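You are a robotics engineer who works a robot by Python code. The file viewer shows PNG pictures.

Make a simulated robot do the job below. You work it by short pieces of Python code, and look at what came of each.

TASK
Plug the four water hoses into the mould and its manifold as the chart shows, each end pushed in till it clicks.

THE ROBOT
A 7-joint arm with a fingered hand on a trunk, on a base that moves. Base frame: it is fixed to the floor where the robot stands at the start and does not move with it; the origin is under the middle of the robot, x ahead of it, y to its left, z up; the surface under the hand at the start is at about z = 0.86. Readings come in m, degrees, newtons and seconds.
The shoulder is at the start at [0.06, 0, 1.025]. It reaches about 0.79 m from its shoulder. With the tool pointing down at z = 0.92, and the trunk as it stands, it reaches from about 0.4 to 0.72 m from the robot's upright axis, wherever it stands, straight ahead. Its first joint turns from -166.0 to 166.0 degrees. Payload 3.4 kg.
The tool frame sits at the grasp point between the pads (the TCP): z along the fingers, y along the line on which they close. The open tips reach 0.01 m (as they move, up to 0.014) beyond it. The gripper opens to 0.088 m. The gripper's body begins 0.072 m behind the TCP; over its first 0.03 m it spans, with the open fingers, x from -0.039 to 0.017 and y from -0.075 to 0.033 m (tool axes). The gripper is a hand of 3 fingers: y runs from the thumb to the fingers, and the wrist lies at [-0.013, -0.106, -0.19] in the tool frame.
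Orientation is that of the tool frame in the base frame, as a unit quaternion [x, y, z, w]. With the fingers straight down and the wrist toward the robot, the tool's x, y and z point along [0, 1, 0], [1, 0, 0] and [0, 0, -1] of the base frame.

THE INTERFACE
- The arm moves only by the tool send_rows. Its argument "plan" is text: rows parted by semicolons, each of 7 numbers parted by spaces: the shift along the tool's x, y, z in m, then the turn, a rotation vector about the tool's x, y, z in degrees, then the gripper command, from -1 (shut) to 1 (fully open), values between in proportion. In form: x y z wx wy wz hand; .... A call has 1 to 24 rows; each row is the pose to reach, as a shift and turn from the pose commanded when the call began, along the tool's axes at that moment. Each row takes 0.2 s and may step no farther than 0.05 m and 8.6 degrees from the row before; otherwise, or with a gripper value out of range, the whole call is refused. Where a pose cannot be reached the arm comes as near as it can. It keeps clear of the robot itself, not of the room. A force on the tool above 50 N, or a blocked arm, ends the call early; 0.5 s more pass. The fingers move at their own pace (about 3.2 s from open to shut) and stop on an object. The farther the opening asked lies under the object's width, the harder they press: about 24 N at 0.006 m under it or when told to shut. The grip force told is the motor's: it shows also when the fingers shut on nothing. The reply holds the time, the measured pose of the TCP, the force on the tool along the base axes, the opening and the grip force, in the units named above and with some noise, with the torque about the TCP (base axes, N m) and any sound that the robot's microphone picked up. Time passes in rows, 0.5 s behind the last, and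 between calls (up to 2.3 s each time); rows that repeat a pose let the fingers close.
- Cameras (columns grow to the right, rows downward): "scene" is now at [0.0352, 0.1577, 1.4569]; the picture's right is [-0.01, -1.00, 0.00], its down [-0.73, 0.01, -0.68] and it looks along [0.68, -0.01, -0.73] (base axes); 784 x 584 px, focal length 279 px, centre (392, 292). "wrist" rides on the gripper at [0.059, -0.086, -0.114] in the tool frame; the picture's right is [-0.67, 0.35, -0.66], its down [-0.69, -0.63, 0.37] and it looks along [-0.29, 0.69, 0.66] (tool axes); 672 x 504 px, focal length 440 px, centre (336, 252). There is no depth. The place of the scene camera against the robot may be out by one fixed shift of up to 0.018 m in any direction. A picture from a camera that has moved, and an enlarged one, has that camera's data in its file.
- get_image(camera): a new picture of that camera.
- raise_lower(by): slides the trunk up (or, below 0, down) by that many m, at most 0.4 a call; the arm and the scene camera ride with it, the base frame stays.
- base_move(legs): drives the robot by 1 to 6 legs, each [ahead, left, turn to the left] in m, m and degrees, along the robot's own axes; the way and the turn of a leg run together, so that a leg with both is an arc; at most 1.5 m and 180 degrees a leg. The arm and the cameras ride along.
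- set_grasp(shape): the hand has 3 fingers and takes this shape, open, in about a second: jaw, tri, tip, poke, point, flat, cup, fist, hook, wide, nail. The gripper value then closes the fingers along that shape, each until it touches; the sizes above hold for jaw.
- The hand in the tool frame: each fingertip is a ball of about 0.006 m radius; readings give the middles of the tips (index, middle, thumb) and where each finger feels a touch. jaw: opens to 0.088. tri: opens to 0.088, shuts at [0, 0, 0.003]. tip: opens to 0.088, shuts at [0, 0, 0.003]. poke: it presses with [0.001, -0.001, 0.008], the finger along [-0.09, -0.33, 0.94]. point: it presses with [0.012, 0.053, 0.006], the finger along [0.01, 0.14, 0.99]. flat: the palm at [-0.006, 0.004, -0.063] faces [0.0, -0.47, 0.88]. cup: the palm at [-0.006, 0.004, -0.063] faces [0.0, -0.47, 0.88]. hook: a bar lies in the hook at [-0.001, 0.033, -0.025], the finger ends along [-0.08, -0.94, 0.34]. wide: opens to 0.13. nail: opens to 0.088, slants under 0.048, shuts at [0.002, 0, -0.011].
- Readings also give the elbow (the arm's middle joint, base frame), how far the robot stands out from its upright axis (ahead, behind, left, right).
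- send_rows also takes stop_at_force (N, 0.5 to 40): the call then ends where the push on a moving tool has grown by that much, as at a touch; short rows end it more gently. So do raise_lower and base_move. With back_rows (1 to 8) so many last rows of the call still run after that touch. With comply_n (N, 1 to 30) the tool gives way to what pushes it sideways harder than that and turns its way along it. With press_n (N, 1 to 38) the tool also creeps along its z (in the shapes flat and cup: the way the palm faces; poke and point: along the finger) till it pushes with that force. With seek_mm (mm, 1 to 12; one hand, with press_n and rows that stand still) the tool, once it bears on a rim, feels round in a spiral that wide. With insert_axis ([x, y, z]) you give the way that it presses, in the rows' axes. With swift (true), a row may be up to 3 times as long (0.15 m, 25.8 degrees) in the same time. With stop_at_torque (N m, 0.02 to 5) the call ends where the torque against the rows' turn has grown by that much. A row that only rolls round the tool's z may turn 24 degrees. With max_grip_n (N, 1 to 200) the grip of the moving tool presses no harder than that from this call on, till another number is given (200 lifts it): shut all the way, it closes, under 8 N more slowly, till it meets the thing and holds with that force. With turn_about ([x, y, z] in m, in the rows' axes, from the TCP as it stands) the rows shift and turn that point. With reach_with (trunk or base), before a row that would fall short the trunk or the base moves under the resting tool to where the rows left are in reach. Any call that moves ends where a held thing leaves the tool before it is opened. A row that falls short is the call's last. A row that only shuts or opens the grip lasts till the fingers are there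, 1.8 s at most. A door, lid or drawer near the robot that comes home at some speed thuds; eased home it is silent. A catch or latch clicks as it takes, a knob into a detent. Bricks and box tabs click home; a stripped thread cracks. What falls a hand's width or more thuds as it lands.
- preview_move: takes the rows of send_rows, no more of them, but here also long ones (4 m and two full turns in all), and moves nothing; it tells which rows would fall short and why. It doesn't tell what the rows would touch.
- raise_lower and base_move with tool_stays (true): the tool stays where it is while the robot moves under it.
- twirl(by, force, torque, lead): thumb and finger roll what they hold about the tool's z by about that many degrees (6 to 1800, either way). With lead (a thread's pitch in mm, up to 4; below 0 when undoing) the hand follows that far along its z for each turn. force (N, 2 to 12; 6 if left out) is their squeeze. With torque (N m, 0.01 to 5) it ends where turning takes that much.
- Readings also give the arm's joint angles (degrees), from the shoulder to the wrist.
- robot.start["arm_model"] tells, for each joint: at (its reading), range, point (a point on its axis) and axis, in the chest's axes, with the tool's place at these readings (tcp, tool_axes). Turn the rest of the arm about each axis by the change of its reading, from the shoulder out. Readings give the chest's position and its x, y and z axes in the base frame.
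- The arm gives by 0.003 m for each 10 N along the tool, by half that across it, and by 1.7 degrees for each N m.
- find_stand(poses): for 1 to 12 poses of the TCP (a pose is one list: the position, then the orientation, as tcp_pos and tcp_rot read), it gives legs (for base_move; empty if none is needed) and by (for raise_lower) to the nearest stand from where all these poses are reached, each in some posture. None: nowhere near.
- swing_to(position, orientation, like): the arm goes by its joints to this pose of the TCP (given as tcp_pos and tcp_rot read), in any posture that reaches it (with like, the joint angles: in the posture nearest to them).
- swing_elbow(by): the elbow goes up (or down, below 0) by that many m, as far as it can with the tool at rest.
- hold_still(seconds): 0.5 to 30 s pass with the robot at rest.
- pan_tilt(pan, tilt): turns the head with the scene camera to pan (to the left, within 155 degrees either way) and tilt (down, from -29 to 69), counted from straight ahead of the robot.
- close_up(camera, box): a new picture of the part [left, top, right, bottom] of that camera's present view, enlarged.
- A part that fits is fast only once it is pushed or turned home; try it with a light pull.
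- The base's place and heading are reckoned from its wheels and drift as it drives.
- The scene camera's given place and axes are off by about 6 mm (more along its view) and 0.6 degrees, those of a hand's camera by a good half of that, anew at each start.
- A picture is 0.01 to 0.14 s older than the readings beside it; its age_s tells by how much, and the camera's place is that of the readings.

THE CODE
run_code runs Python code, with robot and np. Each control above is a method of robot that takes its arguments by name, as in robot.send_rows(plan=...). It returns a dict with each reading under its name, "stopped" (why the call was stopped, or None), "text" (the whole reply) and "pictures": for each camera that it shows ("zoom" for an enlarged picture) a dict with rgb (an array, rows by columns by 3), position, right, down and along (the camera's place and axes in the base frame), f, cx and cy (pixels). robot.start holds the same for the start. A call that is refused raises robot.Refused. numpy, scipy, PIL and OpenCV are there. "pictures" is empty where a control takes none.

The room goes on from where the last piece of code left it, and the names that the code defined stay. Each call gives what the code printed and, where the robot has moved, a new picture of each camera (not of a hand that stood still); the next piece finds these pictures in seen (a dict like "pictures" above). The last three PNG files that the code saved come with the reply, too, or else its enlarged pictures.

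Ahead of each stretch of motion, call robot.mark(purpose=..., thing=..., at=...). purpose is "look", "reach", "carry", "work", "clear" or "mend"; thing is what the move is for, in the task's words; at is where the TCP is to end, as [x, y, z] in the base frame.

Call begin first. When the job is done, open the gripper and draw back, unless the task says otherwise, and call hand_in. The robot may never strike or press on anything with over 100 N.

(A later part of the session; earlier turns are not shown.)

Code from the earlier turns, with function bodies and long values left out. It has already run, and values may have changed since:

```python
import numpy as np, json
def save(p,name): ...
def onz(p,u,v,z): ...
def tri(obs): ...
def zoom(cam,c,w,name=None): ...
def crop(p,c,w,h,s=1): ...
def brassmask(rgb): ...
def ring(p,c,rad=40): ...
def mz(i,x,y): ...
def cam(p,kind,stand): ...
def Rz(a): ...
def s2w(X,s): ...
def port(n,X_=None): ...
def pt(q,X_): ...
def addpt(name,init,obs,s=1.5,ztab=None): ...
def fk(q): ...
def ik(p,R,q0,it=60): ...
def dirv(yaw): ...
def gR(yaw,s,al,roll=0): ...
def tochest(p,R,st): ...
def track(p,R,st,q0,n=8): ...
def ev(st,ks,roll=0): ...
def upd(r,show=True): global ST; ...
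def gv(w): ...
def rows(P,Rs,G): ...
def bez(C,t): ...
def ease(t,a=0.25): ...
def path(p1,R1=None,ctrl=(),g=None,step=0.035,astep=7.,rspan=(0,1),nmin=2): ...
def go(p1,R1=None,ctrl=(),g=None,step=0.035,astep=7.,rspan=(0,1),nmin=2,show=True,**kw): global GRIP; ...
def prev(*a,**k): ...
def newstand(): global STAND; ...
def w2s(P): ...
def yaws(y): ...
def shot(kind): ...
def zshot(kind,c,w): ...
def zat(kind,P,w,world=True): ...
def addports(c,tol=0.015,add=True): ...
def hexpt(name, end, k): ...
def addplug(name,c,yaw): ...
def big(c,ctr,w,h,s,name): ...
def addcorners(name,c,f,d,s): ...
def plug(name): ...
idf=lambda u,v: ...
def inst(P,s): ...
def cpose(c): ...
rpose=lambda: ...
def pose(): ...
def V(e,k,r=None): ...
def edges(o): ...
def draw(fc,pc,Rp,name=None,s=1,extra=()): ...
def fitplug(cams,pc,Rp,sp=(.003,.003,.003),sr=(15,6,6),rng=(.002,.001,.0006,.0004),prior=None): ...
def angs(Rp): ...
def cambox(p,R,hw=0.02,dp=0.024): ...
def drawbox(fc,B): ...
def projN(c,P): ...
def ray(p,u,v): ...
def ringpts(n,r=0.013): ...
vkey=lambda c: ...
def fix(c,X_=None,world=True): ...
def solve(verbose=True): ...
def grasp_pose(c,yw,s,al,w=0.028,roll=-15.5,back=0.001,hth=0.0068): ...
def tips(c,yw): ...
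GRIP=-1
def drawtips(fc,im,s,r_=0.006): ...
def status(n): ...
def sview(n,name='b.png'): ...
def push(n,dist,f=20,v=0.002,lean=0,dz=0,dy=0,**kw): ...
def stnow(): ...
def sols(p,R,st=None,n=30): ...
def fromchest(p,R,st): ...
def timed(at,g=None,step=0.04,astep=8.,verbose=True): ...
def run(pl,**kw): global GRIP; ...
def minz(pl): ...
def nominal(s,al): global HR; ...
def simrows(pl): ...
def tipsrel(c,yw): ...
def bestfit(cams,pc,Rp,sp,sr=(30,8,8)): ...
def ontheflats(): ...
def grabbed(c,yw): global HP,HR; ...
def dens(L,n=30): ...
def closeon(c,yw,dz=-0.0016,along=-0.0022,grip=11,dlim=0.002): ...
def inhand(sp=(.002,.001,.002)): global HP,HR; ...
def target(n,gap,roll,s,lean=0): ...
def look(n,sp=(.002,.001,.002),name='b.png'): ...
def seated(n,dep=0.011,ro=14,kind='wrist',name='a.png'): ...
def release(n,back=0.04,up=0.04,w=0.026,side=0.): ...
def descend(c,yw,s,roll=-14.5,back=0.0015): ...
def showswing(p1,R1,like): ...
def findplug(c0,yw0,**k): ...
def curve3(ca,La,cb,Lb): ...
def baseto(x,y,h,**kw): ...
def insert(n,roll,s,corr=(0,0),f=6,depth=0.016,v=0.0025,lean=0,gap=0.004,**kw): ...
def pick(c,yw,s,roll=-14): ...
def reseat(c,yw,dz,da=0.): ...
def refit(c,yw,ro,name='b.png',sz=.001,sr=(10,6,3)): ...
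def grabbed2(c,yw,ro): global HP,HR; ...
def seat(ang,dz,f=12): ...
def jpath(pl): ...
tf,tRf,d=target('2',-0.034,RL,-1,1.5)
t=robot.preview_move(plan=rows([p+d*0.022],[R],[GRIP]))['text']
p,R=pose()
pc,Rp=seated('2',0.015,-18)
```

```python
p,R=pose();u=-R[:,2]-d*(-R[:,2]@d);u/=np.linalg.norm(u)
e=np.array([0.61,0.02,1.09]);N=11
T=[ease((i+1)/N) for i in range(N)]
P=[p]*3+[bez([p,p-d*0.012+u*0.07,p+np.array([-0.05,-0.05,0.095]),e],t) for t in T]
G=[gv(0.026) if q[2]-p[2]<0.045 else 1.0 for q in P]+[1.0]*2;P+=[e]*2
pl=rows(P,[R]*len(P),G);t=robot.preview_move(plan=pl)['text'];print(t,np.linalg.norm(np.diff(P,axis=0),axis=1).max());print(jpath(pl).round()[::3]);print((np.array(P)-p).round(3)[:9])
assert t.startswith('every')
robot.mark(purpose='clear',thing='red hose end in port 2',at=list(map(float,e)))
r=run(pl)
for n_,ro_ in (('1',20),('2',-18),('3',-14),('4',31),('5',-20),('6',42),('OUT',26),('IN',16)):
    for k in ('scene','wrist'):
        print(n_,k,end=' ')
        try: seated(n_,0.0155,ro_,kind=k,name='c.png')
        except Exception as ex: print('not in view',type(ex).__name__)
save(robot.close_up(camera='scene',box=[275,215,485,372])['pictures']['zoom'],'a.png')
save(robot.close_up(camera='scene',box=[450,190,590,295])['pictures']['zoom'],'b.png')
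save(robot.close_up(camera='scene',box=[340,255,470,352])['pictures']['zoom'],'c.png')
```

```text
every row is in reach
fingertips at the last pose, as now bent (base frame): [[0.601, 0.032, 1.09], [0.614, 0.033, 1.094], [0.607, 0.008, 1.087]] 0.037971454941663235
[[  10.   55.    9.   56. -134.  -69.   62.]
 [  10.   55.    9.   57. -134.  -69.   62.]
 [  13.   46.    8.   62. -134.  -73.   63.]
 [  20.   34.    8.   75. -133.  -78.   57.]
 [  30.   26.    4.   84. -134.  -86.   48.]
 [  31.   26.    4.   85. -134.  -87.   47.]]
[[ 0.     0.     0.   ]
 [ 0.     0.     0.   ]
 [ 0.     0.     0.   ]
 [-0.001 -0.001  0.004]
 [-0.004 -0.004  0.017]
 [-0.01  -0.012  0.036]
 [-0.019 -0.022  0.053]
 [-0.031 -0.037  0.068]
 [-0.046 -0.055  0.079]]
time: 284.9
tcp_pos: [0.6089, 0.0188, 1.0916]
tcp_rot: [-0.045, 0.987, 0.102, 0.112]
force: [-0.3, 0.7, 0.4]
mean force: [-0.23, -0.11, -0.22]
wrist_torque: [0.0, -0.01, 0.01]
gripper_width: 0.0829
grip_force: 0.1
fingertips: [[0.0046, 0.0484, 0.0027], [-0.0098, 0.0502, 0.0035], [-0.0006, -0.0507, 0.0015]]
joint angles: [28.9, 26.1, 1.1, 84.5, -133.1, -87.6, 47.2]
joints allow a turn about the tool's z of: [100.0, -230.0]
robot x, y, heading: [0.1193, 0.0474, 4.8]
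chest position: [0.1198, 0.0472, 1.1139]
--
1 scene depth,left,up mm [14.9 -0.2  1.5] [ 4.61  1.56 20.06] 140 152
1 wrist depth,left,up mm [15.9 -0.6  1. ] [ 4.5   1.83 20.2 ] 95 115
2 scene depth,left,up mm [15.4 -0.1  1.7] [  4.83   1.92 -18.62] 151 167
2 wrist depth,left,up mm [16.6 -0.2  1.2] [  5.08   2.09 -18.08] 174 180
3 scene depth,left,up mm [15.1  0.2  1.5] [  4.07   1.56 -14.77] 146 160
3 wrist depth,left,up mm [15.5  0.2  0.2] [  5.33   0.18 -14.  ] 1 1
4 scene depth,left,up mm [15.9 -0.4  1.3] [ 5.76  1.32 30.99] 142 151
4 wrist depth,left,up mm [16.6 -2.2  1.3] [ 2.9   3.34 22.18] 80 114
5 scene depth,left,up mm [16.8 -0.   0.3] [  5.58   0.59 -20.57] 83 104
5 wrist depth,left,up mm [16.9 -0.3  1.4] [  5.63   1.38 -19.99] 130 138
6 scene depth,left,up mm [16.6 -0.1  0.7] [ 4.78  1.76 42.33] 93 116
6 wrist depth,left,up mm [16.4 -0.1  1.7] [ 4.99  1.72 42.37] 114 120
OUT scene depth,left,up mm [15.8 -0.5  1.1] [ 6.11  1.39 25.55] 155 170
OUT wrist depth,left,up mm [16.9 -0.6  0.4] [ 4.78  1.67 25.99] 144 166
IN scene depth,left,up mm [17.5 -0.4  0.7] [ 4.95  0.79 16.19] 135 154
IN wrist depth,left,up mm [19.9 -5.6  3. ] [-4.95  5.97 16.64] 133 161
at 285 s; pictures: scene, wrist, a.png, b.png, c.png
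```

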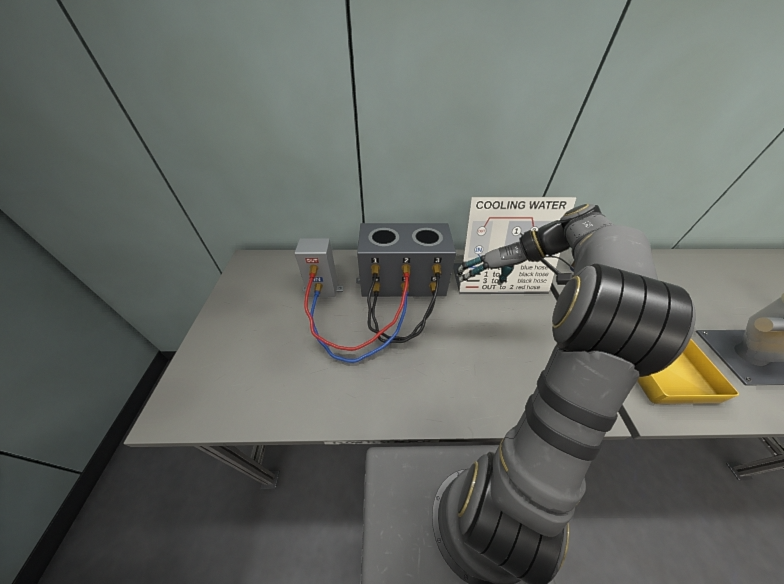

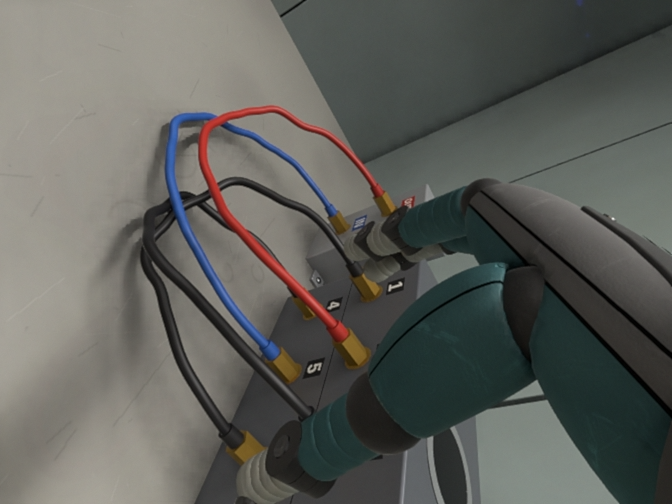

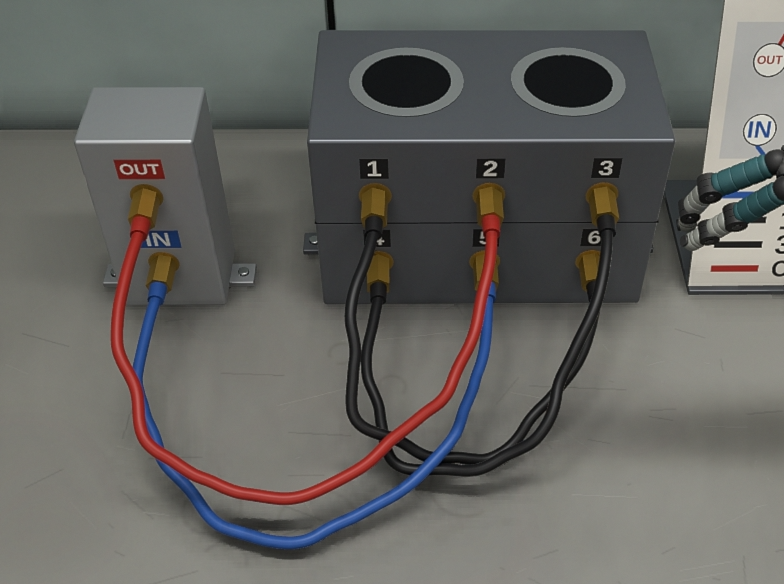

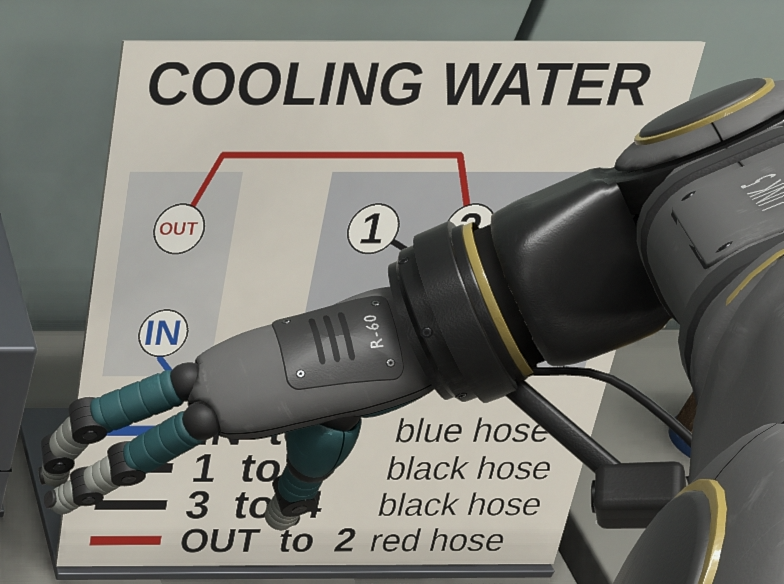

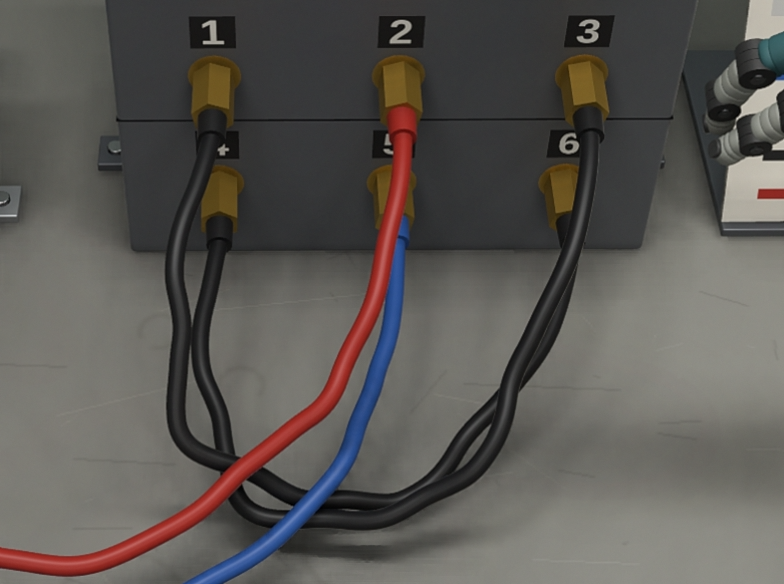

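Request:
hand_in()

```text
Handed in.
```

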